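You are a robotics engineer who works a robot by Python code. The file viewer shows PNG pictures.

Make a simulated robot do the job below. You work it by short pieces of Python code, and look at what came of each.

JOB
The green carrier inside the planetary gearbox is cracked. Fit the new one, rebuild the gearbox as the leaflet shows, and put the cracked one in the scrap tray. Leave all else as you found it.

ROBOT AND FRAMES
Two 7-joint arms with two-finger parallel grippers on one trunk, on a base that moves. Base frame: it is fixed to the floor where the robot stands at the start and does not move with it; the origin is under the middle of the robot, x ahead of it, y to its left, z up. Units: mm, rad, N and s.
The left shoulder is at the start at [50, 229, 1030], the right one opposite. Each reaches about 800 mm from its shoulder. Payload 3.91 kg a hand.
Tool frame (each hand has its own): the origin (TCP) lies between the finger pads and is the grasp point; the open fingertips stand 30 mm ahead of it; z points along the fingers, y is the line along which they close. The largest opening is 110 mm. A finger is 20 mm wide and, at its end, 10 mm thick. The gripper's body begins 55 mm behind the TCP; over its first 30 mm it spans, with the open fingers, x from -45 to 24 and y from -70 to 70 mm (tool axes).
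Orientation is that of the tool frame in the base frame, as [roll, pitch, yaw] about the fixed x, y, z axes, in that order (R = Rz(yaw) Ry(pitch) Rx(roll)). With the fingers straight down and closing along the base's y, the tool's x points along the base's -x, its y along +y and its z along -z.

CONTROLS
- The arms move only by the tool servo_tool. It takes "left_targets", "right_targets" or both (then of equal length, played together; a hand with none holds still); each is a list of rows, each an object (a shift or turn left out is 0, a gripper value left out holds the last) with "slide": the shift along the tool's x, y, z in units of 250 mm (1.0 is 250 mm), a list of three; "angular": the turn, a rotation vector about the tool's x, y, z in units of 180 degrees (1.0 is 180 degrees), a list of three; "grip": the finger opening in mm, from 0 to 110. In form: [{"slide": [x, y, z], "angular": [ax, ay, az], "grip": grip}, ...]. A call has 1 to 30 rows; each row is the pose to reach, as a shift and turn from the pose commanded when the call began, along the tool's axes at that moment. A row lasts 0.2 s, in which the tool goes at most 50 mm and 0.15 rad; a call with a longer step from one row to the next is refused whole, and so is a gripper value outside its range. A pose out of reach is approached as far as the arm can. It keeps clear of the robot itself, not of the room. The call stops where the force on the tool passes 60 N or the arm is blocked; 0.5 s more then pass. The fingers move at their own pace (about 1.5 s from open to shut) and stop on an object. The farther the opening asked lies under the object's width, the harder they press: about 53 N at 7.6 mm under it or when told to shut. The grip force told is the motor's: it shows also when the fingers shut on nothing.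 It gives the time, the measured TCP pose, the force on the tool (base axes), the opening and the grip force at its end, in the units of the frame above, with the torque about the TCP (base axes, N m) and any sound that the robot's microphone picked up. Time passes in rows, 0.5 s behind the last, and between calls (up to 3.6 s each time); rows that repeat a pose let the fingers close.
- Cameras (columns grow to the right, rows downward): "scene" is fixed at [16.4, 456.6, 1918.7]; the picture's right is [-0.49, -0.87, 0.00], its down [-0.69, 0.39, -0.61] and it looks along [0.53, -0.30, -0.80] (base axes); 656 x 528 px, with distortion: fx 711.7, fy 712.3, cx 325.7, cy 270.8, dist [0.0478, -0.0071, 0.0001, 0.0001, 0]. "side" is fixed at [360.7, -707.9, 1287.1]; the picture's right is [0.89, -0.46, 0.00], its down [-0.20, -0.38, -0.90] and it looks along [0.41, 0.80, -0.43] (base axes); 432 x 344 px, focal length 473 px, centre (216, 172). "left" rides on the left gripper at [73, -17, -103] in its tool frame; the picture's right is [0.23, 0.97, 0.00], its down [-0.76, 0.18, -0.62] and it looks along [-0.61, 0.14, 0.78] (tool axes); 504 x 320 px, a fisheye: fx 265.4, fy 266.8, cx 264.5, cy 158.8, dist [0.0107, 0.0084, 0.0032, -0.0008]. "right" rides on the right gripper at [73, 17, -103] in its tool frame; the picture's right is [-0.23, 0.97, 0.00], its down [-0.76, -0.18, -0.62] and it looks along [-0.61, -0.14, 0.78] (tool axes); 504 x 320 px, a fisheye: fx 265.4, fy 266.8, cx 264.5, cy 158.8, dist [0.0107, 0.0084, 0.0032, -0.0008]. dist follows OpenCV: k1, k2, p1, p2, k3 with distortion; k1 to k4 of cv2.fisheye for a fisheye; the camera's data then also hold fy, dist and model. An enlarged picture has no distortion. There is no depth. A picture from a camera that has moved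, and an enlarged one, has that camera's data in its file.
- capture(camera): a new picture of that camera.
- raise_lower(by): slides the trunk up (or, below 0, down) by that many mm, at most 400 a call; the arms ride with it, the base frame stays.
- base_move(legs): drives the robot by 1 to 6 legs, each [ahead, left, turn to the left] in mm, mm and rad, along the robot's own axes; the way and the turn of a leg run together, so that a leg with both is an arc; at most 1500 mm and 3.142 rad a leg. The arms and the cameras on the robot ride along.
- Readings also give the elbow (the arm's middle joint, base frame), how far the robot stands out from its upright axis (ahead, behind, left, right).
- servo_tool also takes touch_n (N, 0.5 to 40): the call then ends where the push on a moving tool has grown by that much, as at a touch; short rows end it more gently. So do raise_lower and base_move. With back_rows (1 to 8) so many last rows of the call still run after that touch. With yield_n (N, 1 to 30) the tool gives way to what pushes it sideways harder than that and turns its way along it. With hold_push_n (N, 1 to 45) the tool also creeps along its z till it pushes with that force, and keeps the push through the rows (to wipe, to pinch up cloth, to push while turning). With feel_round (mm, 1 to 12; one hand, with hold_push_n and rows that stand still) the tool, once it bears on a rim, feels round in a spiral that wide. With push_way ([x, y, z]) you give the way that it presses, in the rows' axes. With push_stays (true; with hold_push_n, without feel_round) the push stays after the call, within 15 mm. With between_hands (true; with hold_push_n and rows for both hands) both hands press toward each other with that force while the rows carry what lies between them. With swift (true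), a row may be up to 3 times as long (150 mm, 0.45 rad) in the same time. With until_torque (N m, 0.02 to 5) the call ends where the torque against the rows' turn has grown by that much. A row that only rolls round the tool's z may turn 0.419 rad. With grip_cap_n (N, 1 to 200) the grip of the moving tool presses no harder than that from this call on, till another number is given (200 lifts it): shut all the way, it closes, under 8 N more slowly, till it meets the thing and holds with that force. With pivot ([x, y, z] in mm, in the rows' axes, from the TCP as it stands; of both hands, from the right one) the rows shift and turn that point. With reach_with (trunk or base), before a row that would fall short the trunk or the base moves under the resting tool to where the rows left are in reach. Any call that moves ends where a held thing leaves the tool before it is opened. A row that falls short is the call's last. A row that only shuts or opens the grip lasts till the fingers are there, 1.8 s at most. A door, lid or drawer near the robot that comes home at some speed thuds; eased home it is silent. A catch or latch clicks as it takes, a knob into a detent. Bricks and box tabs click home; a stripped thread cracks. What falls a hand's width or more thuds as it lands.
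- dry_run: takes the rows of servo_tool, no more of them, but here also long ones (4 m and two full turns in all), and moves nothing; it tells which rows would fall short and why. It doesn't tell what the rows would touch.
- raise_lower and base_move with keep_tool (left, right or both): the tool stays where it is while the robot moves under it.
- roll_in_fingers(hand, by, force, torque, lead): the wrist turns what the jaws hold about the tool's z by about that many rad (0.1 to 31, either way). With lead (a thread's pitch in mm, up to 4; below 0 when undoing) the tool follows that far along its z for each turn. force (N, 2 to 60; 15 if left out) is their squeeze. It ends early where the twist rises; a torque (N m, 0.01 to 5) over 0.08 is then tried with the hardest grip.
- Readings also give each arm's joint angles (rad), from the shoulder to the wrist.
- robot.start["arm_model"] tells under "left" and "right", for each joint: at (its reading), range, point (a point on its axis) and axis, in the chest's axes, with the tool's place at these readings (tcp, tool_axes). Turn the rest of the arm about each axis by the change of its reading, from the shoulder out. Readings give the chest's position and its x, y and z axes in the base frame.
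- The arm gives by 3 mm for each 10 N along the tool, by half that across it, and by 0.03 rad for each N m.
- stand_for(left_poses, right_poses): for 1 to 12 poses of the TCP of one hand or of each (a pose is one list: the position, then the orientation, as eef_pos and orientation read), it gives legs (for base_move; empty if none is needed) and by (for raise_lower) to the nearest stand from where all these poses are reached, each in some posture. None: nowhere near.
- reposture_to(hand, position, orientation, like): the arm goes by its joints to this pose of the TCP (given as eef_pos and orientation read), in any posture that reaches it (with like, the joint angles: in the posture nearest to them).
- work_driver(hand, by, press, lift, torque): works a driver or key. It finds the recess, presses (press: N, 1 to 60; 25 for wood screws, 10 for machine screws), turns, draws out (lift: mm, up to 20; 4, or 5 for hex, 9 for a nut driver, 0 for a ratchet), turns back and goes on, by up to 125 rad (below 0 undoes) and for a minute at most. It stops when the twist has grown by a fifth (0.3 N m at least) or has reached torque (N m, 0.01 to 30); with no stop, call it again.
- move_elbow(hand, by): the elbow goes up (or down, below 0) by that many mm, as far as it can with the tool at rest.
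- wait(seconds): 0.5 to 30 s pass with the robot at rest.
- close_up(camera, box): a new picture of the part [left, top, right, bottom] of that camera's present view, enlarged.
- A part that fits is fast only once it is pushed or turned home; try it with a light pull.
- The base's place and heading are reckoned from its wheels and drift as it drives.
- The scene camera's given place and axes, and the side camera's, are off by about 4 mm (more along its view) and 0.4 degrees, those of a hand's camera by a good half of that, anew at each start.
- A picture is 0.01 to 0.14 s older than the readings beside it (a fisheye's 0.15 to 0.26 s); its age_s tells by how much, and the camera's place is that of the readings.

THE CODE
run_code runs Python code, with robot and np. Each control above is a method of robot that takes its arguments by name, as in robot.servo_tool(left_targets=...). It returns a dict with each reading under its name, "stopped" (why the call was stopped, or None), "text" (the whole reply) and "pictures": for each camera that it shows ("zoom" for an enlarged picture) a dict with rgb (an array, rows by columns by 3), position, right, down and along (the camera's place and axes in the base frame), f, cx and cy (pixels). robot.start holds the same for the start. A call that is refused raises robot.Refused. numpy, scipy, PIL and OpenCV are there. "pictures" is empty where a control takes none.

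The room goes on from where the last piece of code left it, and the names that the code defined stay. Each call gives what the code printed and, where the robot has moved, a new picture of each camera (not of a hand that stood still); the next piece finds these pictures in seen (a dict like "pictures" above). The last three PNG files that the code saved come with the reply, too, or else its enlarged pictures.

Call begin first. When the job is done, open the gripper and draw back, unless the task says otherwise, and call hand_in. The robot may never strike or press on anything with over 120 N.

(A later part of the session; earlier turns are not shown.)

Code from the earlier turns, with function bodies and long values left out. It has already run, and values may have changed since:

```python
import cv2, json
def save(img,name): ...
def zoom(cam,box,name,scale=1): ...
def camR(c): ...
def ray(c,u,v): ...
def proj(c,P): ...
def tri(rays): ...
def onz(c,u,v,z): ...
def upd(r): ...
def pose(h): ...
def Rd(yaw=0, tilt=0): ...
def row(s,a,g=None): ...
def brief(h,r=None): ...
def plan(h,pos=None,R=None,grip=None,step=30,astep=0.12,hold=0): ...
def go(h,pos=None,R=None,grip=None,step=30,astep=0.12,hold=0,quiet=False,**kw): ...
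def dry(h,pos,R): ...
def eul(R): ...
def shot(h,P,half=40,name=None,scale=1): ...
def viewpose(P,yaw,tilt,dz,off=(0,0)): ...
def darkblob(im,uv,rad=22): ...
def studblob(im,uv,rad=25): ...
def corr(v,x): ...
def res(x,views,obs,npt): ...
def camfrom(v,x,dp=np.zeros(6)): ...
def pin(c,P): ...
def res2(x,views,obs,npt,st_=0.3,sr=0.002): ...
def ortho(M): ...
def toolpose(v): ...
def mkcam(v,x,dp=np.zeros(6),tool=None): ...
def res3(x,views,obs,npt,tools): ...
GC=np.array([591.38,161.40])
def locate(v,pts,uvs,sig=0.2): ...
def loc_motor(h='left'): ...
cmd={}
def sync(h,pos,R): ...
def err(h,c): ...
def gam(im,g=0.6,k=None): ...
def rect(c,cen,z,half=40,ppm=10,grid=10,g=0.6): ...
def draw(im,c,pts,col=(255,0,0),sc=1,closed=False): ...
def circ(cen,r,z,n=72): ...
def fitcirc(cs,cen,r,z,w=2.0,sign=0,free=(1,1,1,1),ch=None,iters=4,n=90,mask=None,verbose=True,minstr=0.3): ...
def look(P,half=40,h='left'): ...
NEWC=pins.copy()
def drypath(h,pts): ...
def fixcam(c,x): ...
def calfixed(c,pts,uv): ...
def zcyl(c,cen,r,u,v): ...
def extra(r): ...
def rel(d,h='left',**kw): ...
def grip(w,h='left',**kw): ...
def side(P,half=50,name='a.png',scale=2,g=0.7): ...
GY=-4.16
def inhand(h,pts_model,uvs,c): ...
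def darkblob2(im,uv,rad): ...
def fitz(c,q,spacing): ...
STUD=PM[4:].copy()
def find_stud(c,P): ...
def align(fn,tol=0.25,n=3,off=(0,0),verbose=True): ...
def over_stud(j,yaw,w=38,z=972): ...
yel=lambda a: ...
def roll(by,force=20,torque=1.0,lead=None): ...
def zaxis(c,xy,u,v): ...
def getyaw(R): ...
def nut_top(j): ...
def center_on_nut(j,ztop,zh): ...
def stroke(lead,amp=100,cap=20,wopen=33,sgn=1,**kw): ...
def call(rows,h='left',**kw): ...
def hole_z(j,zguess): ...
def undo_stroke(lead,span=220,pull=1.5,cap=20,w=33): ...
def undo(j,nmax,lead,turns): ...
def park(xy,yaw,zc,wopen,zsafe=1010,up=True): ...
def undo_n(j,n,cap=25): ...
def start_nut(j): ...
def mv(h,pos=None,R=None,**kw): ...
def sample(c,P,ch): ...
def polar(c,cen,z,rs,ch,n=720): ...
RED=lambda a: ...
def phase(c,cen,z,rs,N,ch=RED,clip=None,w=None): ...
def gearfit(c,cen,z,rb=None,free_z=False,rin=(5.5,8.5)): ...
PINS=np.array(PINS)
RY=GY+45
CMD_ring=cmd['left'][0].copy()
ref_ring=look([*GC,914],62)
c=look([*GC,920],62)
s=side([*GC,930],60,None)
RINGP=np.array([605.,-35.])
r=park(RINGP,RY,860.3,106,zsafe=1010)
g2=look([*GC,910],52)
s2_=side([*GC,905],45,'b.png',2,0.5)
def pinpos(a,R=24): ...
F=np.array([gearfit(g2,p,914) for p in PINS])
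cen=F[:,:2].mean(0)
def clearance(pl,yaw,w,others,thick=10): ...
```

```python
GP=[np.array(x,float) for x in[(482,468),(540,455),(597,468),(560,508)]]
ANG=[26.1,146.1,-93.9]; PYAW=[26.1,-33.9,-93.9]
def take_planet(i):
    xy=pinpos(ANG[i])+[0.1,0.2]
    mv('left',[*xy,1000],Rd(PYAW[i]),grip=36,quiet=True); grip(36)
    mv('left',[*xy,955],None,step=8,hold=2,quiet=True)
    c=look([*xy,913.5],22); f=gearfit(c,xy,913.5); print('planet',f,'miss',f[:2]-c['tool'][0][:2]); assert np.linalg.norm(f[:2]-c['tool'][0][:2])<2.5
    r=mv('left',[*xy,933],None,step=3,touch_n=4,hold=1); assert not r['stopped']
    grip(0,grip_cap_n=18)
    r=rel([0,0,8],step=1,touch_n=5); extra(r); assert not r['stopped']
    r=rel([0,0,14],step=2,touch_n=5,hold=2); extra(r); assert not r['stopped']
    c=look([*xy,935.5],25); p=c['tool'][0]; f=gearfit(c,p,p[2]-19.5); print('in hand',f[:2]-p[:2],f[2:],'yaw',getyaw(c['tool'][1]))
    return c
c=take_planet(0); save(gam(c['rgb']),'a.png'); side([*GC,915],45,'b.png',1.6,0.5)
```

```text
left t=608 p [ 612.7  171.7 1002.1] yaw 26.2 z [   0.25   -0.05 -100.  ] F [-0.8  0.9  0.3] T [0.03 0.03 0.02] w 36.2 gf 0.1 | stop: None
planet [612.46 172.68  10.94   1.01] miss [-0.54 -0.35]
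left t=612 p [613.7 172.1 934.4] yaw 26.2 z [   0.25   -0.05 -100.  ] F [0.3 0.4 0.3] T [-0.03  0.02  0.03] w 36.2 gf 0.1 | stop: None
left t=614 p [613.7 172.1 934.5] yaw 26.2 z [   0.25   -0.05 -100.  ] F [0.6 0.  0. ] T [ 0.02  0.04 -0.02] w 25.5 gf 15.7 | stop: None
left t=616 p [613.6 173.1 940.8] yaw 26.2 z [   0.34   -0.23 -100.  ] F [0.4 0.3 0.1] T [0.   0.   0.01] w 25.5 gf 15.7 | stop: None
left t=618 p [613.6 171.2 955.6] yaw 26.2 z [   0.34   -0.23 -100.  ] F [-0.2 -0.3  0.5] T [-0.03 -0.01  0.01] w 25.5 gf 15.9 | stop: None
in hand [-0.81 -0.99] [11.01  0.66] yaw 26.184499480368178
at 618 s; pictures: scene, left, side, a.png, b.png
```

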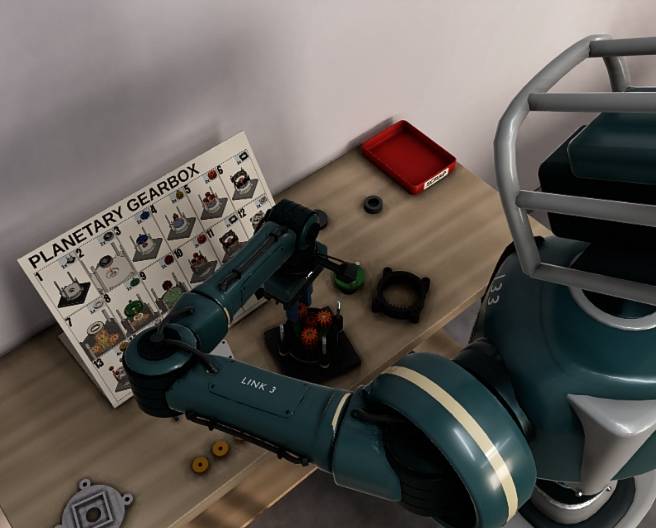

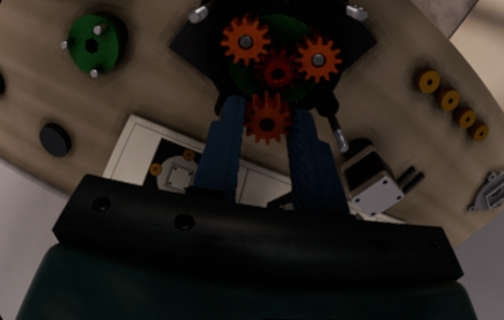

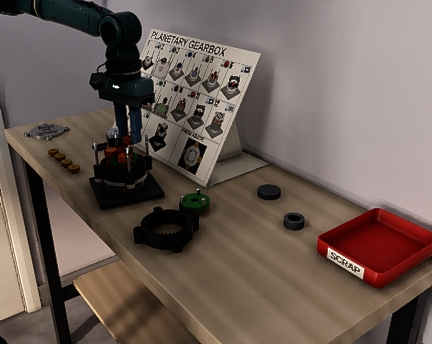

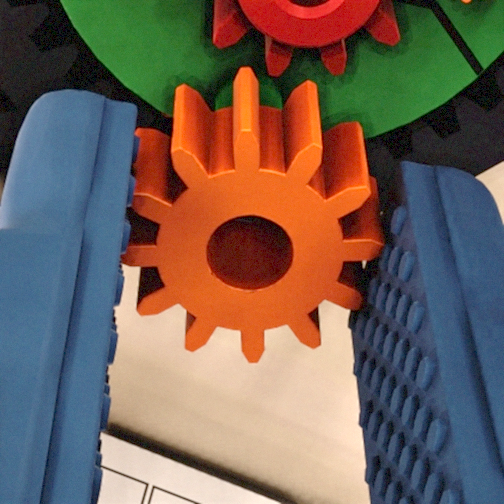

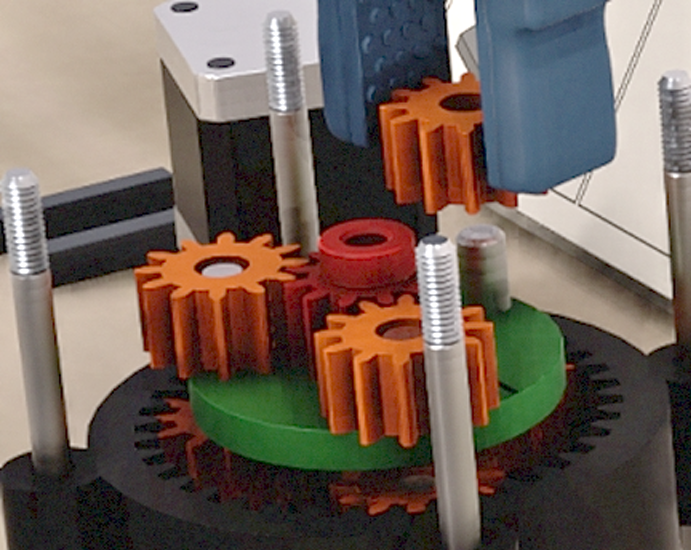

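```python
inh=[c]
r=park(GP[0],-80,855,36,zsafe=1000); mv('left',[*GP[0],1000],None,quiet=True)
c=take_planet(1); inh.append(c)
r=park(GP[1],-80,855,36,zsafe=1000); mv('left',[*GP[1],1000],None,quiet=True)
c=take_planet(2); inh.append(c)
save(np.hstack([gam(k['rgb']) for k in inh[1:]]),'a.png'); side([*GC,915],45,'b.png',1.6,0.5)
```

```text
left t=626 p [482.2 467.  856.2] yaw -80.2 z [  -0.08    0.09 -100.  ] F [-0.1 -0.6  0.1] T [0.02 0.   0.  ] w 25.5 gf 15.7 | stop: stopped in row 9 (left hand): the force on the tool changed by as much as was asked; the commanded pose now lies on the row's line, as far along as the tool got
left t=627 p [482.2 467.  856.2] yaw -80.2 z [  -0.08    0.09 -100.  ] F [-0.1 -0.5 -0.6] T [ 0.03  0.02 -0.02] w 35.4 gf 0.1 | stop: None
left t=633 p [570.5 173.8 999.8] yaw -34.2 z [   0.03    0.05 -100.  ] F [-0.2 -0.8  0.6] T [-0.02 -0.01  0.  ] w 35.4 gf 0.0 | stop: None
planet [571.6  174.91  10.52   0.99] miss [0.36 0.34]
left t=636 p [570.9 175.6 932.1] yaw -34.2 z [   0.03    0.05 -100.  ] F [ 0.8  0.5 -0.9] T [0.01 0.01 0.  ] w 35.4 gf 0.1 | stop: None
left t=638 p [570.9 175.5 932. ] yaw -33.7 z [   0.17    0.08 -100.  ] F [0.1 0.6 0.2] T [-0.01 -0.05  0.  ] w 26.1 gf 16.0 | stop: None
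left t=640 p [570.7 174.5 939.8] yaw -33.7 z [   0.17    0.08 -100.  ] F [-0.3 -0.5  1. ] T [ 0.03 -0.03 -0.03] w 26.1 gf 16.0 | stop: None
left t=642 p [570.6 176.  955.4] yaw -33.7 z [   0.17    0.08 -100.  ] F [-0.1 -0.2  0. ] T [ 0.    0.01 -0.01] w 26.1 gf 16.0 | stop: None
in hand [ 0.37 -0.45] [11.46  0.49] yaw -33.72535822304993
left t=650 p [539.7 454.8 853.9] yaw -80.0 z [   0.04    0.11 -100.  ] F [-0.7  0.2  0.2] T [-0.03  0.02  0.02] w 26.1 gf 15.8 | stop: stopped in row 9 (left hand): the force on the tool changed by as much as was asked; the commanded pose now lies on the row's line, as far along as the tool got
left t=650 p [539.7 454.8 853.9] yaw -80.0 z [   0.04    0.11 -100.  ] F [ 0.5 -0.7 -0.6] T [ 0.    0.01 -0.01] w 35.8 gf 0.0 | stop: None
left t=657 p [590.5 138.3 997. ] yaw -93.9 z [  -0.14    0.31 -100.  ] F [ 0.5 -0.2 -0.5] T [ 0.    0.01 -0.01] w 35.8 gf 0.0 | stop: None
planet [589.29 138.01  10.51   1.01] miss [0.55 1.11]
left t=660 p [588.6 136.  933.9] yaw -93.9 z [  -0.25    0.22 -100.  ] F [ 0.2 -0.9  0. ] T [0.03 0.03 0.04] w 35.8 gf 0.1 | stop: None
left t=662 p [588.1 137.6 932.3] yaw -93.8 z [  -0.05    0.1  -100.  ] F [-0.1  0.1  1. ] T [-0.02  0.    0.03] w 25.8 gf 15.5 | stop: None
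left t=664 p [589.9 137.6 938. ] yaw -93.8 z [  -0.05    0.1  -100.  ] F [-0.1  0.2  0.7] T [ 0.03 -0.02 -0.03] w 25.8 gf 15.5 | stop: None
left t=666 p [589.1 137.4 954. ] yaw -93.8 z [  -0.05    0.1  -100.  ] F [-0.1 -0.3 -0.2] T [ 0.01 -0.02 -0.03] w 25.8 gf 15.7 | stop: None
in hand [-0.3  -0.05] [11.2   0.58] yaw -93.81152480608216
at 666 s; pictures: scene, left, side, a.png, b.png
```

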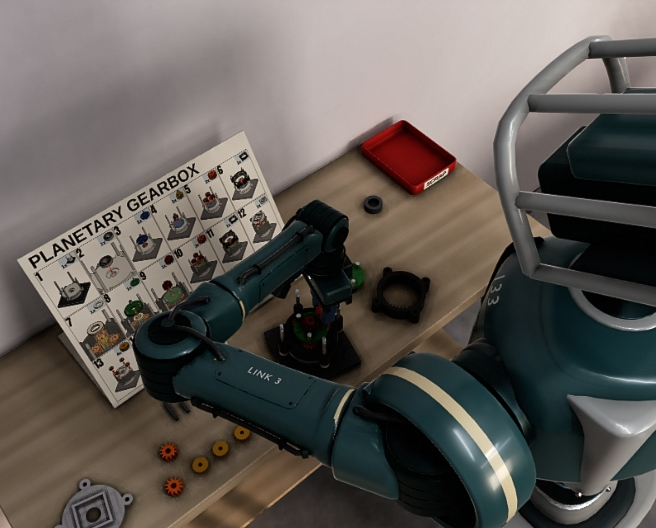

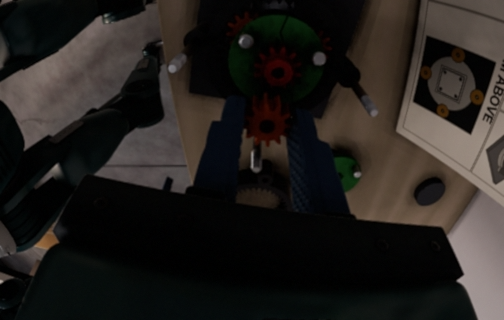

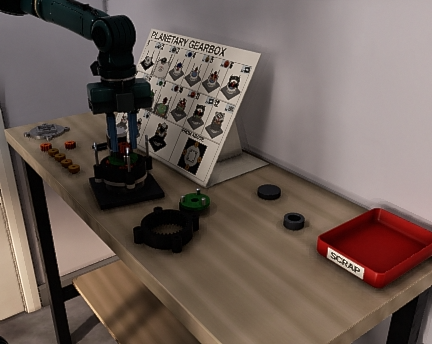

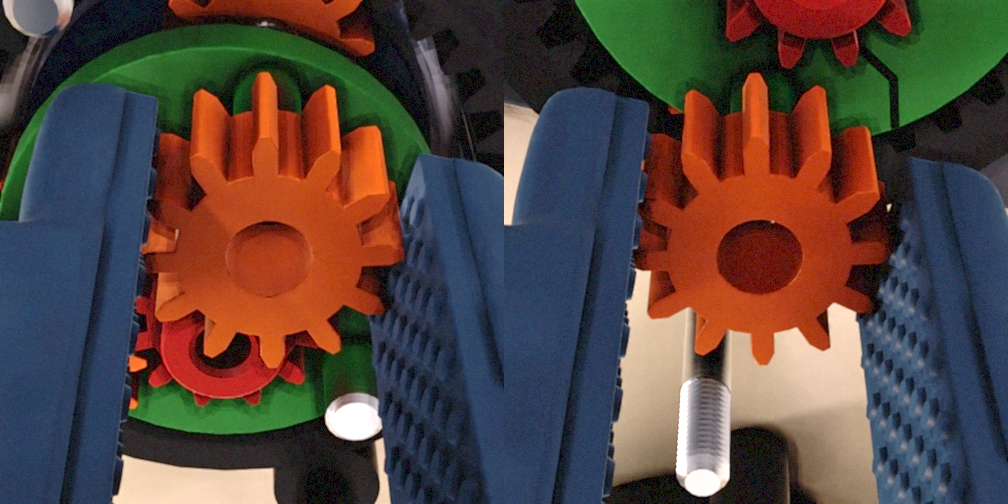

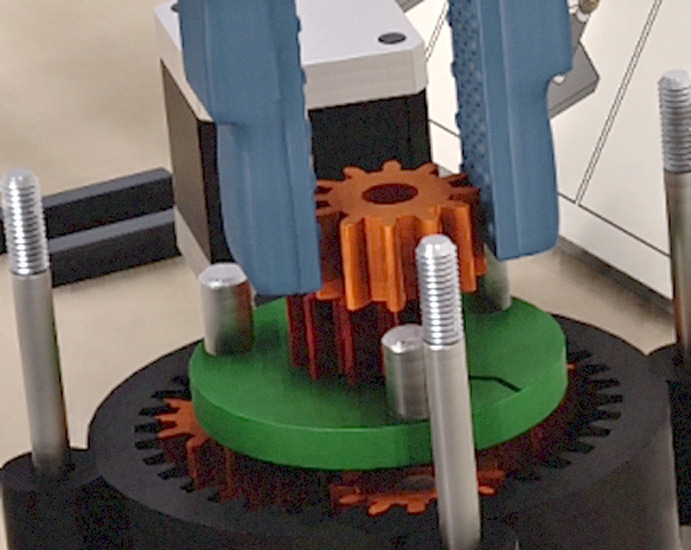

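```python
r=park(GP[2],-80,854,36,zsafe=1000); mv('left',[*GP[2],1000],None,quiet=True)
SY=-3.9
mv('left',[*GC,1000],Rd(SY),grip=26,quiet=True); grip(26)
mv('left',[*GC,962],None,step=8,hold=2,quiet=True)
c=look([*GC,915],35); f=fitcirc([c],GC,7.5,919.3,w=1.5,sign=-1,ch=RED,free=(1,1,1,0)); print(f[:2]-c['tool'][0][:2]); A=rect(c,GC,913.5,32,8,10,0.5)
print(gearfit(c,f[:2],913.5,rin=(8.3,8.8)))
r=mv('left',[*GC,949],None,step=3,touch_n=4,hold=1); assert not r['stopped']
r=mv('left',[*GC,941],None,step=1,touch_n=2.5); print(cmd['left'][0])
rel([0,0,0.8],hold=2)
grip(0,grip_cap_n=18)
side([*GC,915],30,'b.png',1.6,0.5); save(A,'a.png')
```

```text
left t=674 p [598.3 467.9 853.8] yaw -80.2 z [   0.14    0.13 -100.  ] F [-0.4  0.2  0.4] T [-0.03  0.    0.  ] w 25.8 gf 15.7 | stop: stopped in row 9 (left hand): the force on the tool changed by as much as was asked; the commanded pose now lies on the row's line, as far along as the tool got
left t=675 p [598.2 467.9 853.8] yaw -80.2 z [   0.14    0.13 -100.  ] F [-0.5 -0.2  0. ] T [-0.03 -0.01  0.02] w 35.7 gf 0.0 | stop: None
left t=682 p [ 590.5  160.7 1000.1] yaw -3.8 z [   0.12    0.25 -100.  ] F [-0.3  0.4  0.9] T [-0.01  0.02 -0.02] w 25.4 gf 0.0 | stop: None
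circle [592.18 161.89   7.51 919.3 ] n 85 inl 0.93
[0.28 0.46]
[592.28 161.89  26.31   0.71]
left t=684 p [591.2 161.1 949.2] yaw -3.8 z [   0.12    0.35 -100.  ] F [ 0.8 -0.1  0.3] T [0.02 0.01 0.01] w 25.4 gf 0.0 | stop: None
left t=687 p [591.3 161.  943.1] yaw -3.9 z [  -0.08    0.37 -100.  ] F [-0.8  0.8  1.1] T [ 0.02  0.   -0.02] w 25.4 gf 0.1 | stop: stopped in row 8 (left hand): the force on the tool changed by as much as was asked; the commanded pose now lies on the row's line, as far along as the tool got
[591.38 161.4  943.1 ]
left t=687 p [590.8 161.  943.2] yaw -3.9 z [  -0.08    0.37 -100.  ] F [ 0.3 -0.1  0.4] T [-0.01 -0.01  0.02] w 25.4 gf 0.0 | stop: None
left t=689 p [590.8 160.9 943.4] yaw -3.9 z [  -0.08    0.27 -100.  ] F [-1.1  0.3  2.1] T [-0.02 -0.02  0.01] w 13.3 gf 14.4 | stop: None
at 689 s; pictures: scene, left, side, b.png, a.png
```

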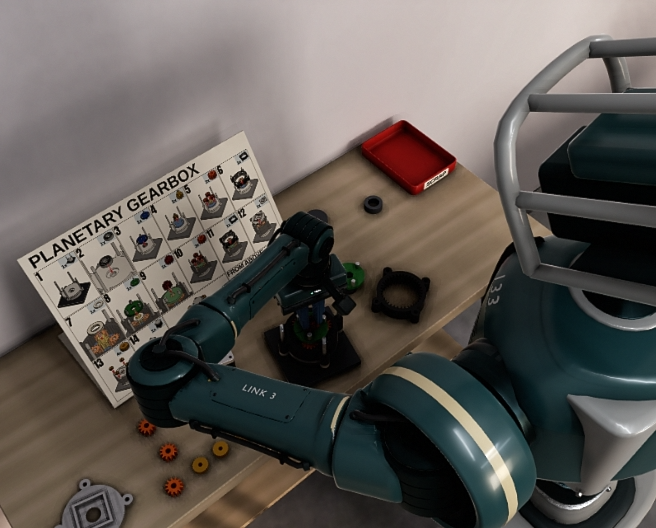

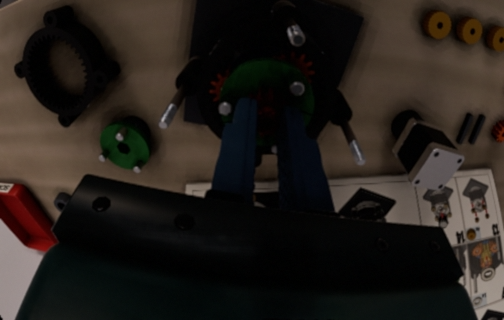

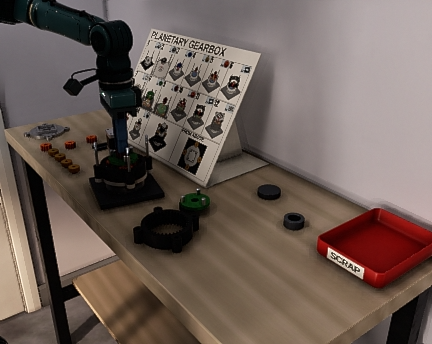

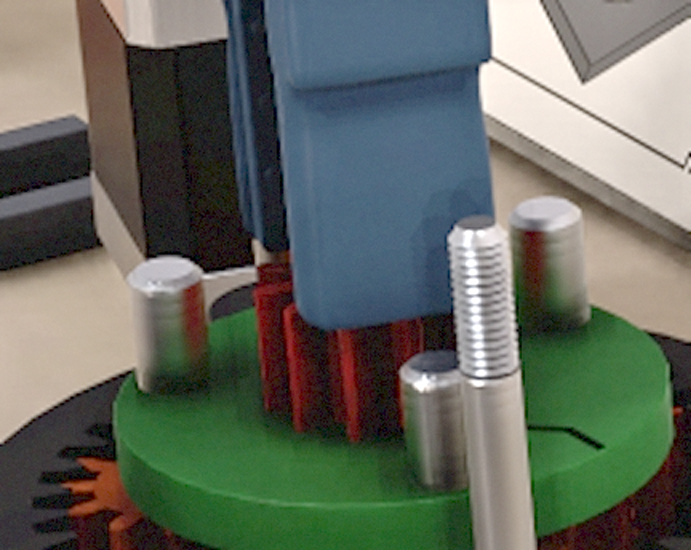

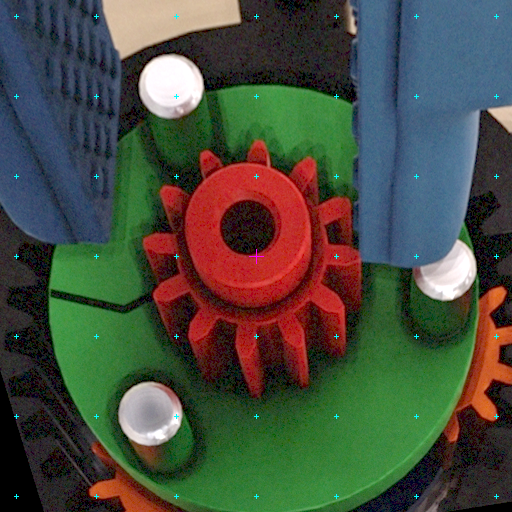

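```python
CMD_sun=cmd['left'][0].copy()
r=rel([0,0,6],step=1,touch_n=5); extra(r); assert not r['stopped']
r=rel([0,0,22],step=2,touch_n=5,hold=2); extra(r)
side([*GC,920],35,'b.png',1.8,0.5)
c=look([*GC,944],25); p=c['tool'][0]; print(fitcirc([c],p,7.5,p[2]-24.3,w=1.5,sign=-1,ch=RED,free=(1,1,1,0))[:2]-p[:2]); save(gam(c['rgb']),'a.png')
```

```text
left t=691 p [590.7 161.3 949.5] yaw -3.9 z [  -0.08    0.37 -100.  ] F [-0.1 -0.3 -0.8] T [ 0.01 -0.01  0.02] w 13.3 gf 15.1 | stop: None
left t=694 p [591.9 161.6 970.8] yaw -3.8 z [   0.03    0.46 -100.  ] F [0.1 0.1 0. ] T [ 0.02 -0.03  0.  ] w 13.3 gf 14.6 | stop: None
circle [593.24 161.71   7.48 946.3 ] n 46 inl 0.67
[ 1.01 -0.33]
at 694 s; pictures: scene, left, side, b.png, a.png
```

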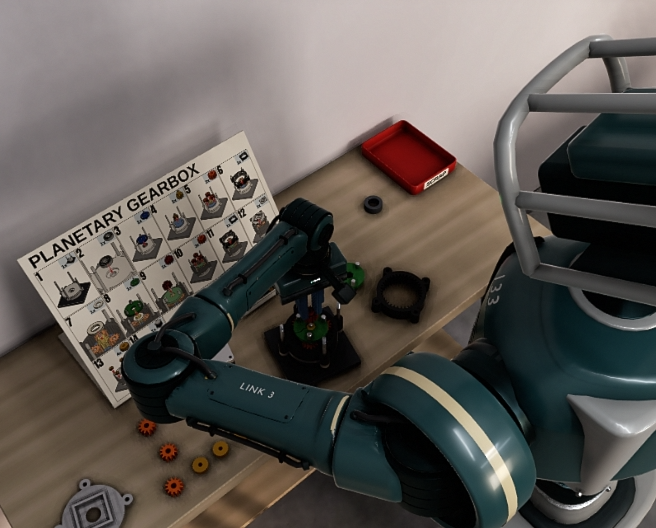

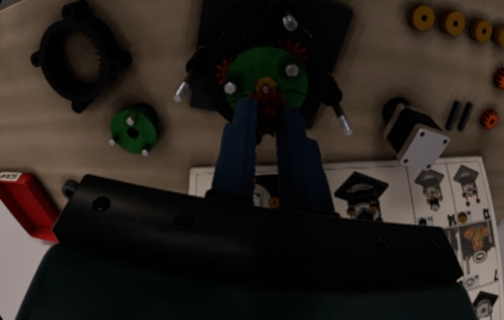

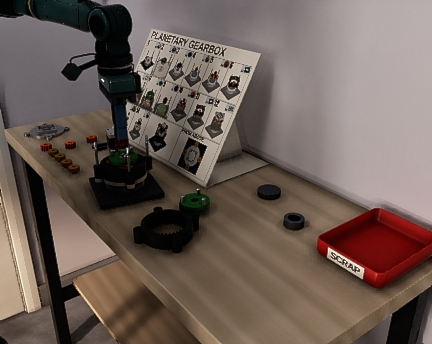

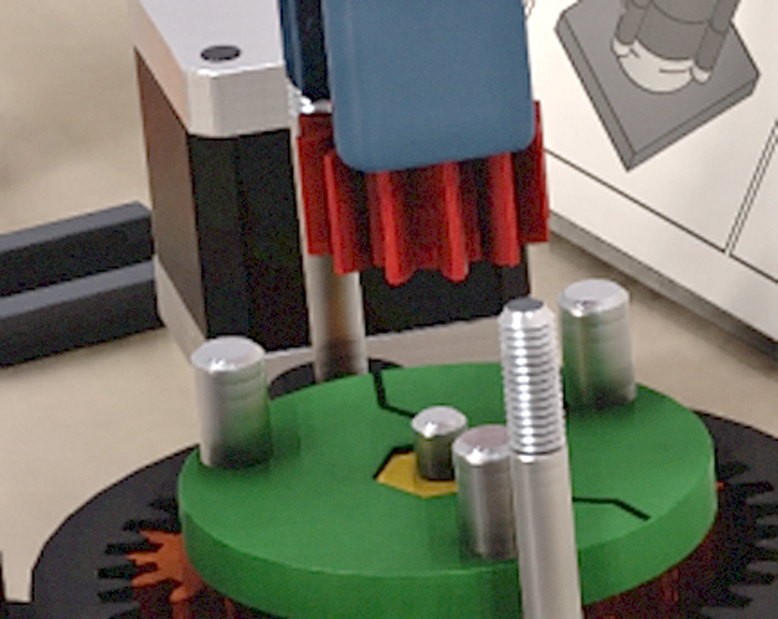

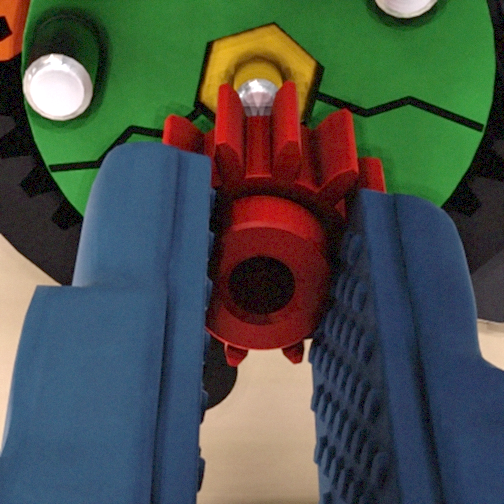

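```python
r=park(GP[3],-80,865,26,zsafe=1000); mv('left',[*GP[3],1000],None,quiet=True)
CY=GY-45
mv('left',[*GC,1000],Rd(CY),grip=72,quiet=True); grip(72)
mv('left',[*GC,972],None,step=8,hold=3,quiet=True)
k1=look([*GC,903],40)
grn=lambda a:(a[...,1]-0.5*(a[...,0]+a[...,2]))/(a.mean(2)+5)
print(k1['tool'][0]); fitcirc([k1],GC,30,899,w=2,sign=-1,ch=grn,free=(1,1,1,0))
PP=np.array([fitcirc([k1],pinpos(a),3,912,w=1.2,free=(1,1,1,0)) for a in ANG])
save(rect(k1,GC,899,40,10,10,0.6),'a.png')
```

```text
left t=701 p [559.9 508.2 864.4] yaw -79.9 z [  -0.26   -0.05 -100.  ] F [-0.9  0.4  0. ] T [-0.01  0.   -0.01] w 13.3 gf 15.1 | stop: stopped in row 8 (left hand): the force on the tool changed by as much as was asked; the commanded pose now lies on the row's line, as far along as the tool got
left t=702 p [559.8 508.2 864.4] yaw -79.9 z [  -0.26   -0.05 -100.  ] F [ 0.3 -0.2  0.7] T [-0.01  0.01  0.01] w 26.3 gf 0.0 | stop: None
left t=708 p [591.6 162.6 999.2] yaw -49.3 z [   0.19    0.03 -100.  ] F [ 0.3 -0.1  0.5] T [-0.01 -0.03 -0.03] w 71.9 gf 0.0 | stop: None
[591.03 161.35 972.48]
circle [592.01 161.49  29.74 899.  ] n 68 inl 0.87
circle [613.29 172.34   4.09 912.  ] n 90 inl 1.00
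circle [571.88 175.     4.04 912.  ] n 90 inl 0.97
circle [590.27 137.75   4.08 912.  ] n 90 inl 1.00
at 709 s; pictures: scene, left, side, a.png
```

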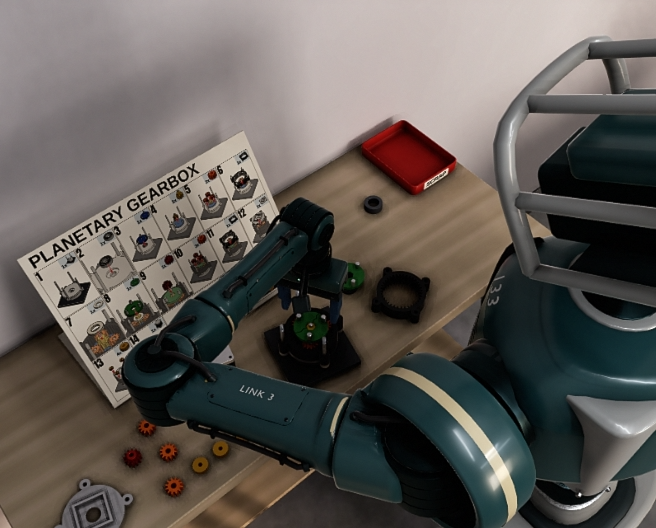

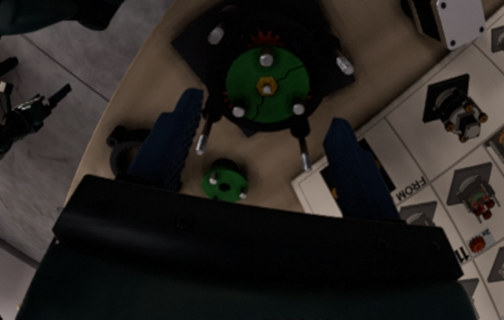

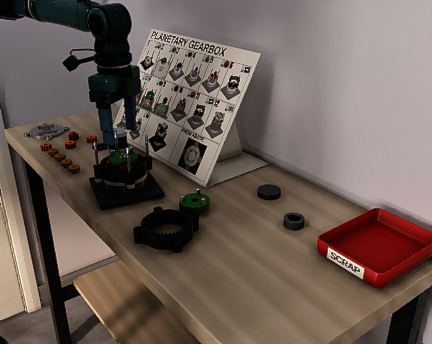

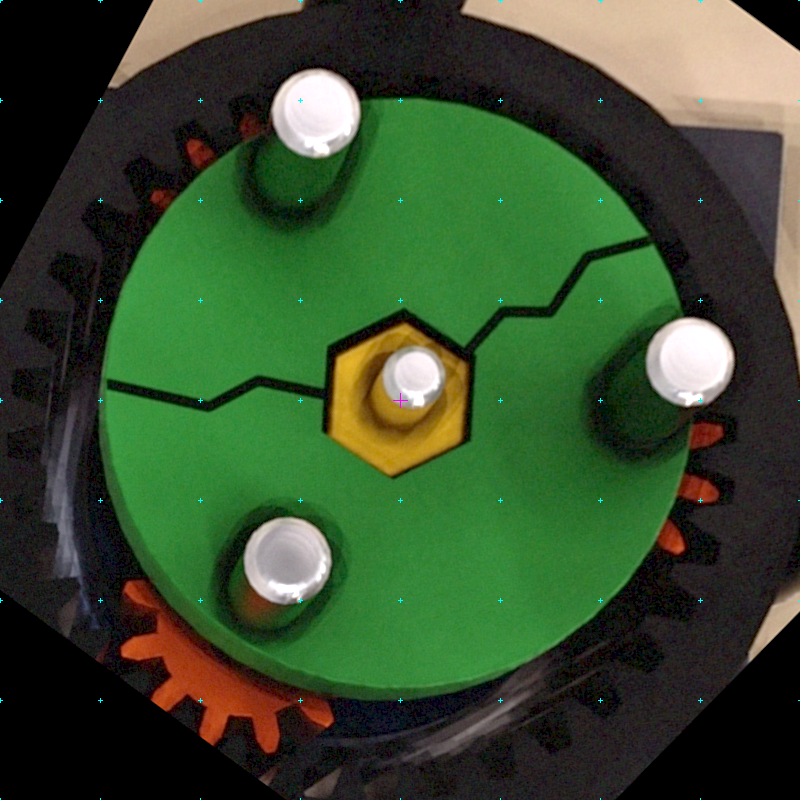

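```python
GC2=np.array([591.55,161.6])
r=mv('left',[*GC2,920.5],None,step=4,touch_n=4,hold=2); assert not r['stopped']
grip(0,grip_cap_n=20)
r=upd(robot.wait(seconds=0.6)); print(r['left_mean force'],r['left_wrist_torque'])
ref_car=look([*GC,903],42)
r=rel([0,0,4],step=1,touch_n=5,hold=2); extra(r); print(r.get('left_mean force'))
sA=side([*GC,900],40,None)
if not r['stopped']:
    r=rel([0,0,13],step=1,touch_n=5,hold=2); extra(r); print(r.get('left_mean force'))
side([*GC,900],40,'b.png',1.8,0.5); ref_car2=look([*GC,915],42); save(np.hstack([gam(ref_car['rgb']),gam(ref_car2['rgb'])]),'a.png')
```

```text
left t=712 p [591.5 159.9 920. ] yaw -49.3 z [   0.06    0.18 -100.  ] F [-0.4 -0.4 -0.2] T [0.01 0.   0.01] w 71.9 gf 0.1 | stop: None
left t=715 p [591.7 161.  921.3] yaw -49.3 z [   0.19    0.03 -100.  ] F [-0.8  0.6  0.8] T [-0.02  0.01  0.03] w 57.5 gf 15.4 | stop: None
[-0.44, 0.27, 0.15] [0.04, 0.0, 0.0]
left t=717 p [593.1 162.1 924.1] yaw -49.3 z [   0.19    0.03 -100.  ] F [-0.7 -0.7 -0.5] T [-0.01 -0.02  0.02] w 57.5 gf 16.1 | stop: None
[0.09, -0.13, -0.35]
left t=720 p [591.9 161.8 937.9] yaw -49.3 z [  -0.11    0.04 -100.  ] F [-0.3  0.8 -1.1] T [0.01 0.02 0.01] w 57.5 gf 16.1 | stop: None
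[0.05, -0.09, -0.22]
at 720 s; pictures: scene, left, side, b.png, a.png
```

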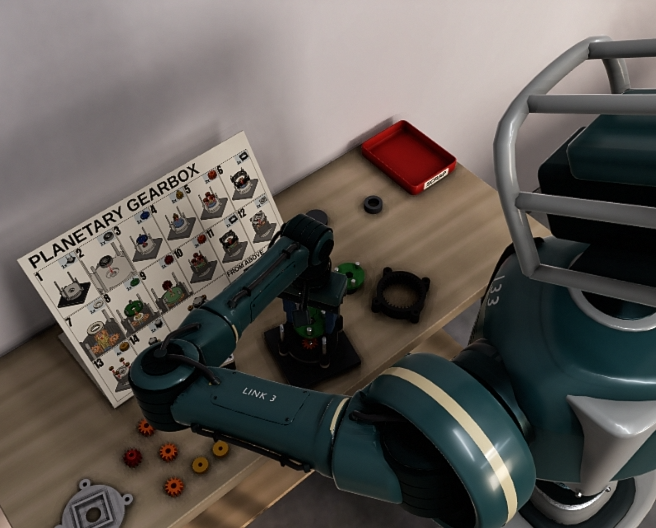

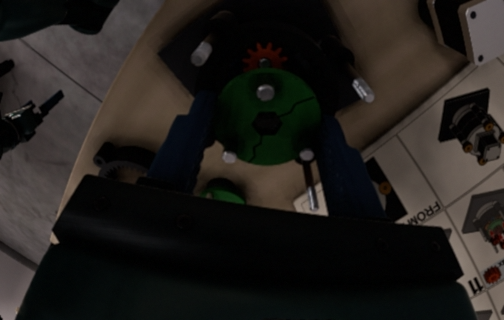

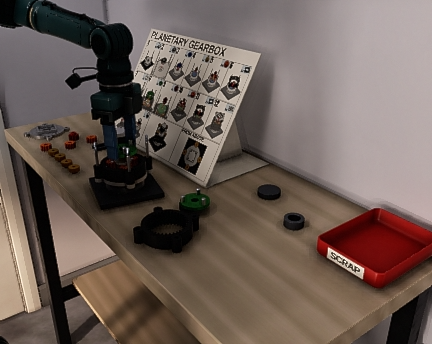

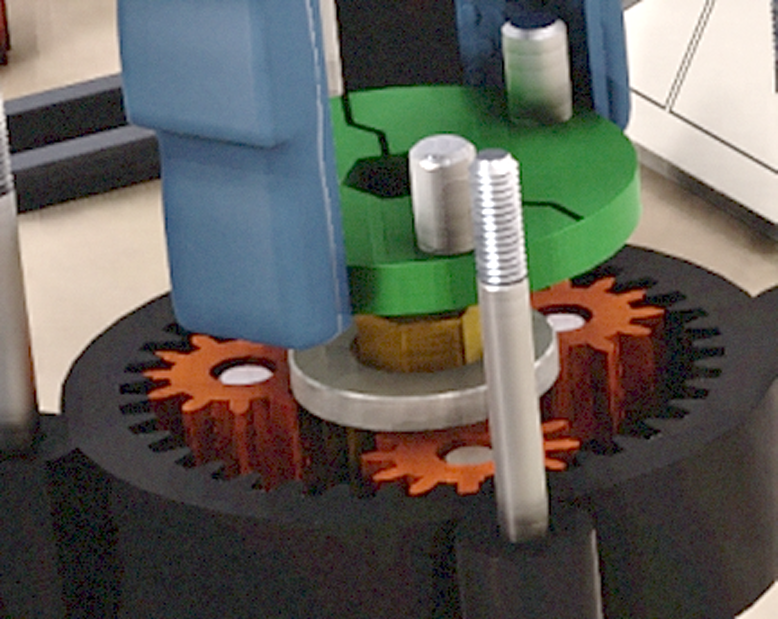

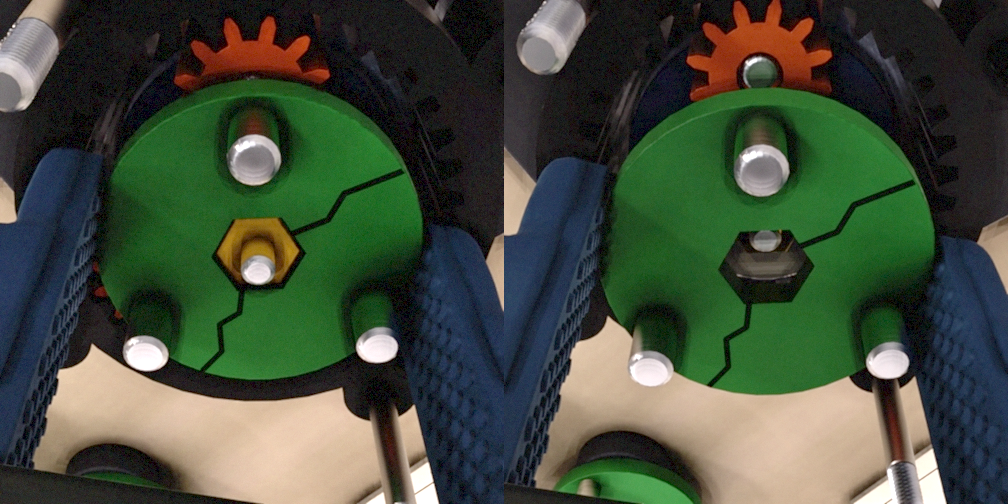

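```python
r=rel([0,0,40],step=4,touch_n=5); assert not r['stopped']
OLDP=np.array([610.,578.])
print(dry('left',[*OLDP,850],Rd(10)))
r=park(OLDP,10,850.3,72,zsafe=1000)
oc=look([*OLDP,826],45)
mv('left',[*OLDP,1000],None,quiet=True)
mv('left',[*GC2,1000],Rd(CY),quiet=True); mv('left',[*GC2,965],None,step=8,hold=3)
h1=look([*GC2,895],42)
save(np.hstack([rect(h1,GC2,898,40,8,10,0.55),cv2.resize(gam(oc['rgb']),(640,640))]),'a.png'); s3_=side([*GC,895],40,'b.png',1.8,0.5)
```

```text
left t=723 p [590.7 160.9 978. ] yaw -49.5 z [   0.47    0.01 -100.  ] F [ 0.6  0.3 -0.8] T [-0.02 -0.01  0.01] w 57.5 gf 15.7 | stop: None
every row is in reach
left t=732 p [611.  577.7 850.4] yaw 10.1 z [  -0.01    0.06 -100.  ] F [-0.6 -0.5  1.2] T [-0.01 -0.01 -0.01] w 57.5 gf 16.6 | stop: stopped in row 10 (left hand): the force on the tool changed by as much as was asked; the commanded pose now lies on the row's line, as far along as the tool got
left t=733 p [611.1 577.6 850.4] yaw 10.1 z [  -0.01    0.06 -100.  ] F [ 0.  -0.4  1. ] T [ 0.04  0.03 -0.02] w 72.6 gf 0.1 | stop: None
left t=741 p [591.5 161.6 963.6] yaw -49.4 z [   0.     0.4 -100. ] F [-0.8 -0.1  0.2] T [-0.03 -0.02  0.04] w 72.6 gf 0.2 | stop: None
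at 741 s; pictures: scene, left, side, a.png, b.png
```

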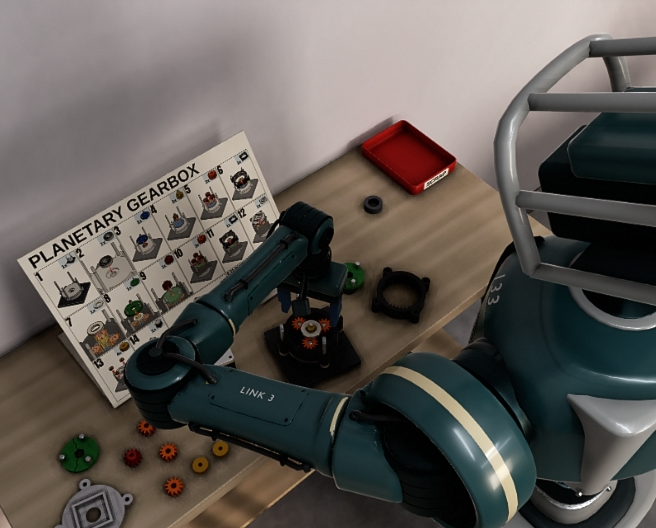

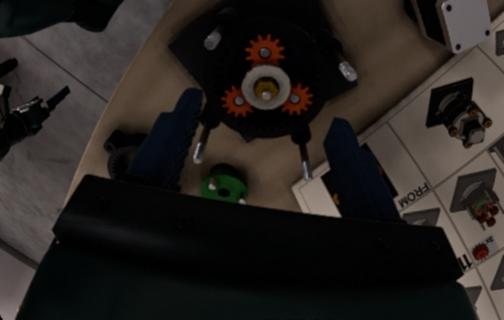

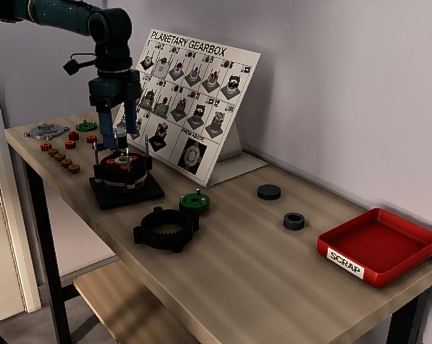

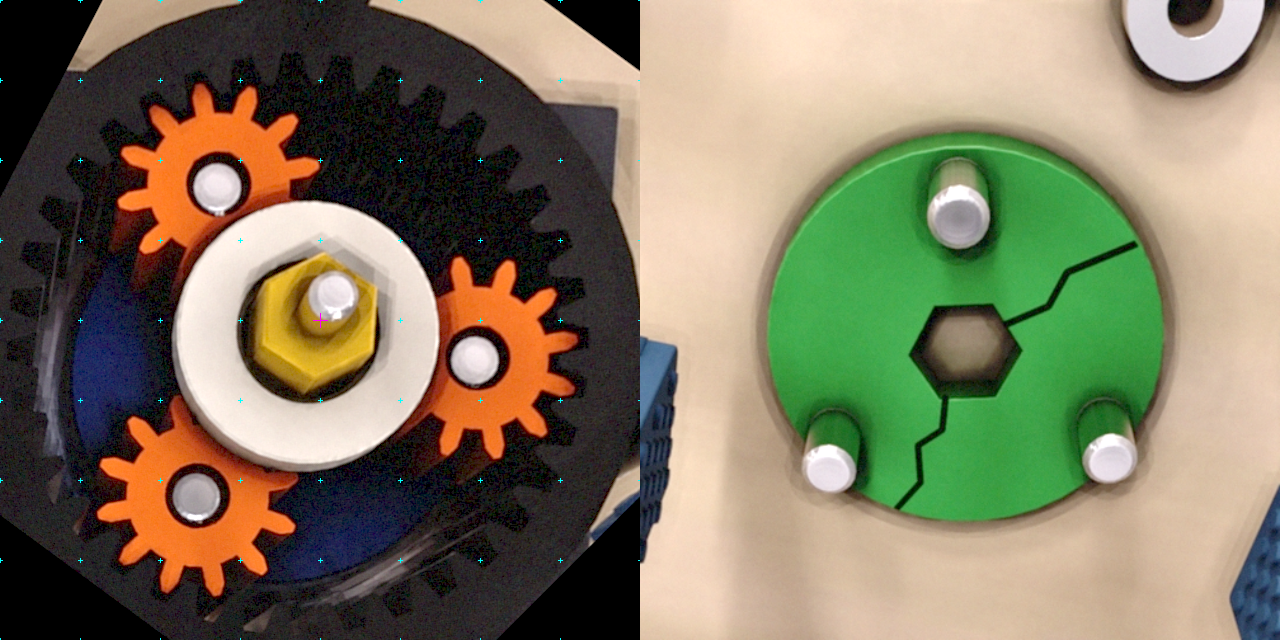

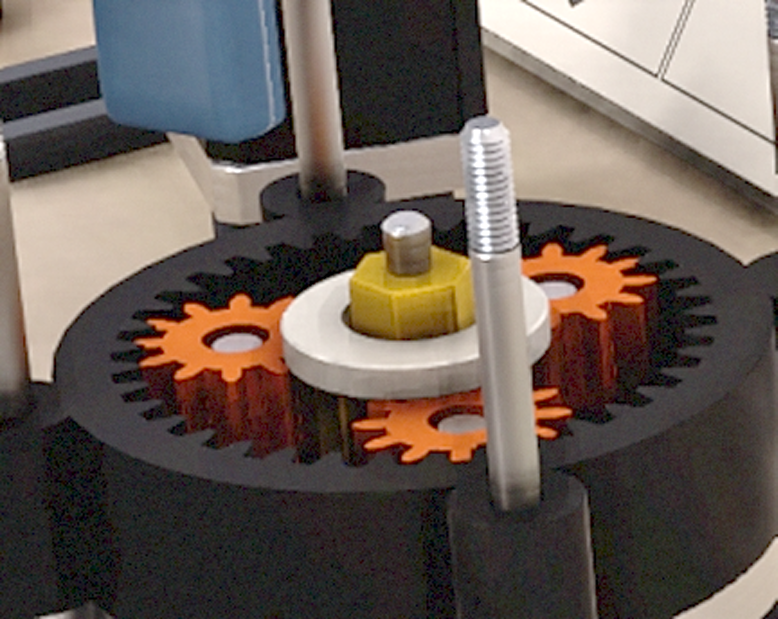

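```python
def pins_fit(c,cen,ang,z,verbose=True):
    """three pin heads; depth from the 24 mm pin radius"""
    Pn=[np.array(cen[:2])+24*np.array([np.cos(np.radians(ang+s)),np.sin(np.radians(ang+s))]) for s in(0,120,-120)]
    nog=lambda a:np.log(0.5*(a[...,0]+a[...,2])+4)
    F=np.array([fitcirc([c],p,4.05,z,w=1.5,sign=-1,ch=nog,free=(1,1,1,0),verbose=False) for p in Pn])
    m=F[:,:2].mean(0); R=np.linalg.norm(F[:,:2]-m,axis=1); a=np.degrees(np.arctan2(*(F[:,:2]-m).T[::-1])); a=ang+((a-[0,120,-120]-ang+180)%360-180)
    k=24/R.mean(); o=c['position']; C=o+(np.r_[m,z]-o)*k
    if verbose: print('pins at z',z,m,'R',R,'r',F[:,2],'ang',a,'-> scaled',C,'rel tool',C-c['tool'][0], 'fixed z rel',m-c['tool'][0][:2])
    return C,a.mean(),m
pins_fit(k1,GC,26.1,911.3); pins_fit(ref_car,GC,26.1,911.3); pins_fit(ref_car2,GC,26.1,928.3)
NC=NEWC.mean(0)[:2]; NY=CY+48.06-26.1
mv('left',[*GC2,1000],None,quiet=True); mv('left',[*NC,1000],Rd(NY),quiet=True); mv('left',[*NC,900],None,step=10,hold=3)
n1=look([*NC,842],42); C,a,m=pins_fit(n1,NC,48.06,850.6); fitcirc([n1],NC,30,838.7,w=2,sign=-1,ch=grn,free=(1,1,1,0))
save(rect(n1,NC,838.7,42,8,10,0.6),'a.png')
```

```text
pins at z 911.3 [592.09 161.51] R [24.07 24.06 24.1 ] r [4.13 4.07 4.12] ang [26.38 26.29 26.31] -> scaled [591.89 161.65 911.8 ] rel tool [  0.86   0.29 -60.68] fixed z rel [1.06 0.16]
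pins at z 911.3 [591.92 160.73] R [24.11 24.13 24.13] r [4.09 4.08 4.14] ang [26.16 26.15 26.2 ] -> scaled [591.6  160.96 911.87] rel tool [-0.28 -0.01 -9.43] fixed z rel [ 0.04 -0.23]
pins at z 928.3 [591.38 162.04] R [23.95 23.99 23.87] r [4.06 4.07 3.88] ang [25.98 26.25 26.18] -> scaled [591.54 161.93 928.02] rel tool [-0.04 -0.14 -9.96] fixed z rel [-0.19 -0.03]
left t=746 p [691.1  26.6 898.1] yaw -27.5 z [   0.06   -0.32 -100.  ] F [ 0.1 -1.   0.4] T [-0.03  0.02 -0.02] w 72.6 gf 0.0 | stop: None
pins at z 850.6 [689.23  26.1 ] R [24.12 24.1  24.11] r [4.1  4.1  4.07] ang [48.08 48.08 48.05] -> scaled [688.9   26.18 851.28] rel tool [ -1.41  -0.15 -47.19] fixed z rel [-1.08 -0.23]
circle [688.17  26.34  30.21 838.7 ] n 67 inl 0.61
at 746 s; pictures: scene, left, side, a.png
```

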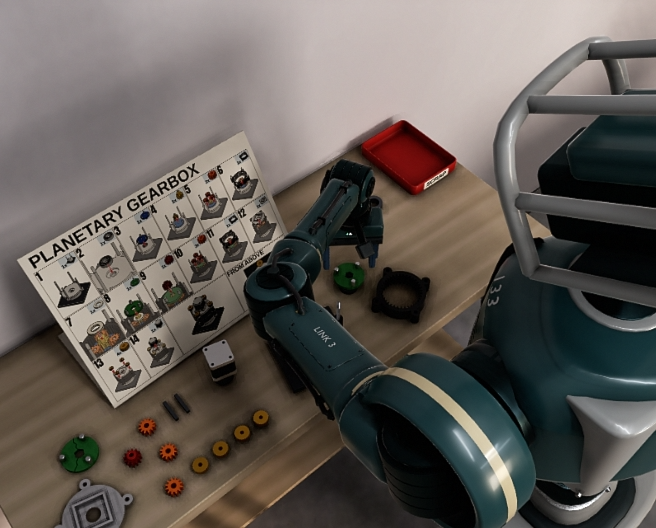

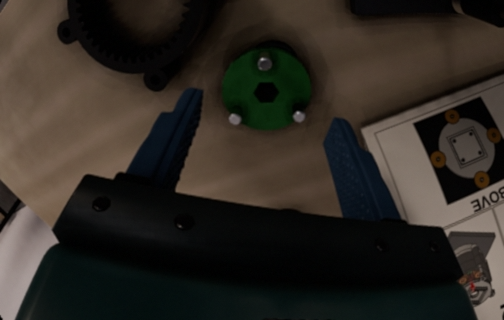

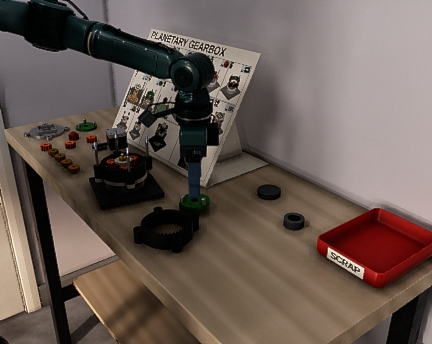

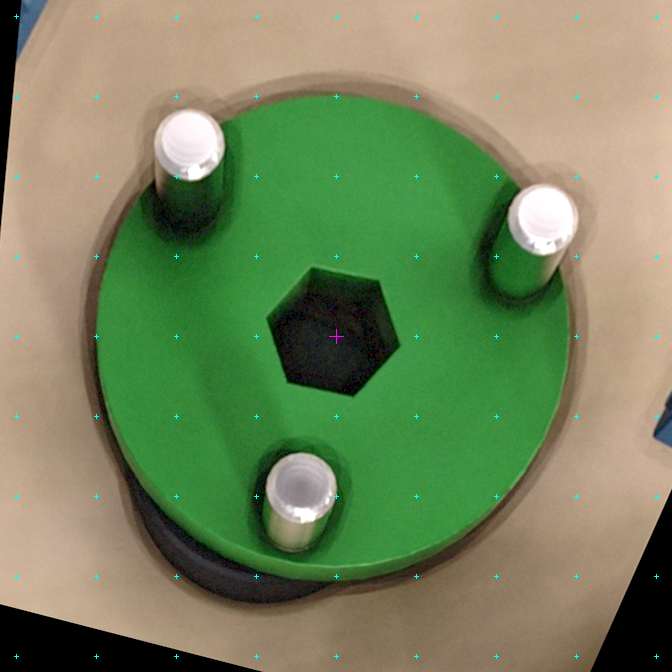

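```python
NC=np.array([688.7,26.0])
r=mv('left',[*NC,861],None,step=4,touch_n=4,hold=3); assert not r['stopped']
c=look([*NC,842],42); C,a,m=pins_fit(c,NC,48.06,851)
d=np.r_[C[:2]-c['tool'][0][:2],0]
if np.linalg.norm(d)>0.7:
    rel(d*0.8,hold=3); c=look([*NC,842],42); C,a,m=pins_fit(c,NC,48.06,851)
grip(0,grip_cap_n=25)
r=rel([0,0,12],step=2,touch_n=5,hold=3); extra(r)
c=look([*NC,854],42); C,a,m=pins_fit(c,NC,48.06,863); p,R=c['tool']; print('in tool',R.T@(C-p),'ang rel',a-getyaw(R))
p,R=ref_car2['tool']; C2,a2,_=pins_fit(ref_car2,GC,26.1,928.3,False); print('old in tool',R.T@(C2-p),'ang rel',a2-getyaw(R))
save(gam(c['rgb']),'a.png'); side([*NC,845],40,'b.png',1.5,0.5)
```

```text
left t=749 p [689.2  26.7 860.8] yaw -27.5 z [   0.06   -0.32 -100.  ] F [0.1 0.3 0.5] T [ 0.01 -0.01  0.01] w 72.6 gf 0.1 | stop: None
pins at z 851 [688.64  25.96] R [24.06 24.08 24.1 ] r [4.06 4.09 4.02] ang [48.11 48.01 48.1 ] -> scaled [688.4   26.02 851.36] rel tool [ 0.02 -0.4  -9.28] fixed z rel [ 0.26 -0.46]
left t=751 p [689.3  26.7 860.9] yaw -27.2 z [  -0.03   -0.05 -100.  ] F [-0.3 -0.3 -0.1] T [-0.02 -0.02  0.01] w 57.2 gf 26.0 | stop: None
left t=753 p [688.5  24.1 871.4] yaw -27.2 z [  -0.03   -0.05 -100.  ] F [ 0.7 -1.  -0.8] T [ 0.05  0.04 -0.02] w 57.2 gf 26.2 | stop: None
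pins at z 863 [687.7   24.68] R [23.61 23.75 23.78] r [3.83 4.05 3.93] ang [48.26 47.98 48.42] -> scaled [688.57  24.48 861.68] rel tool [ 0.35 -0.46 -9.93] fixed z rel [-0.53 -0.26]
in tool [-0.52 -0.24  9.93] ang rel 75.34103464442407
old in tool [-0.09 -0.12  9.96] ang rel 75.46511743795493
at 753 s; pictures: scene, left, side, a.png, b.png
```

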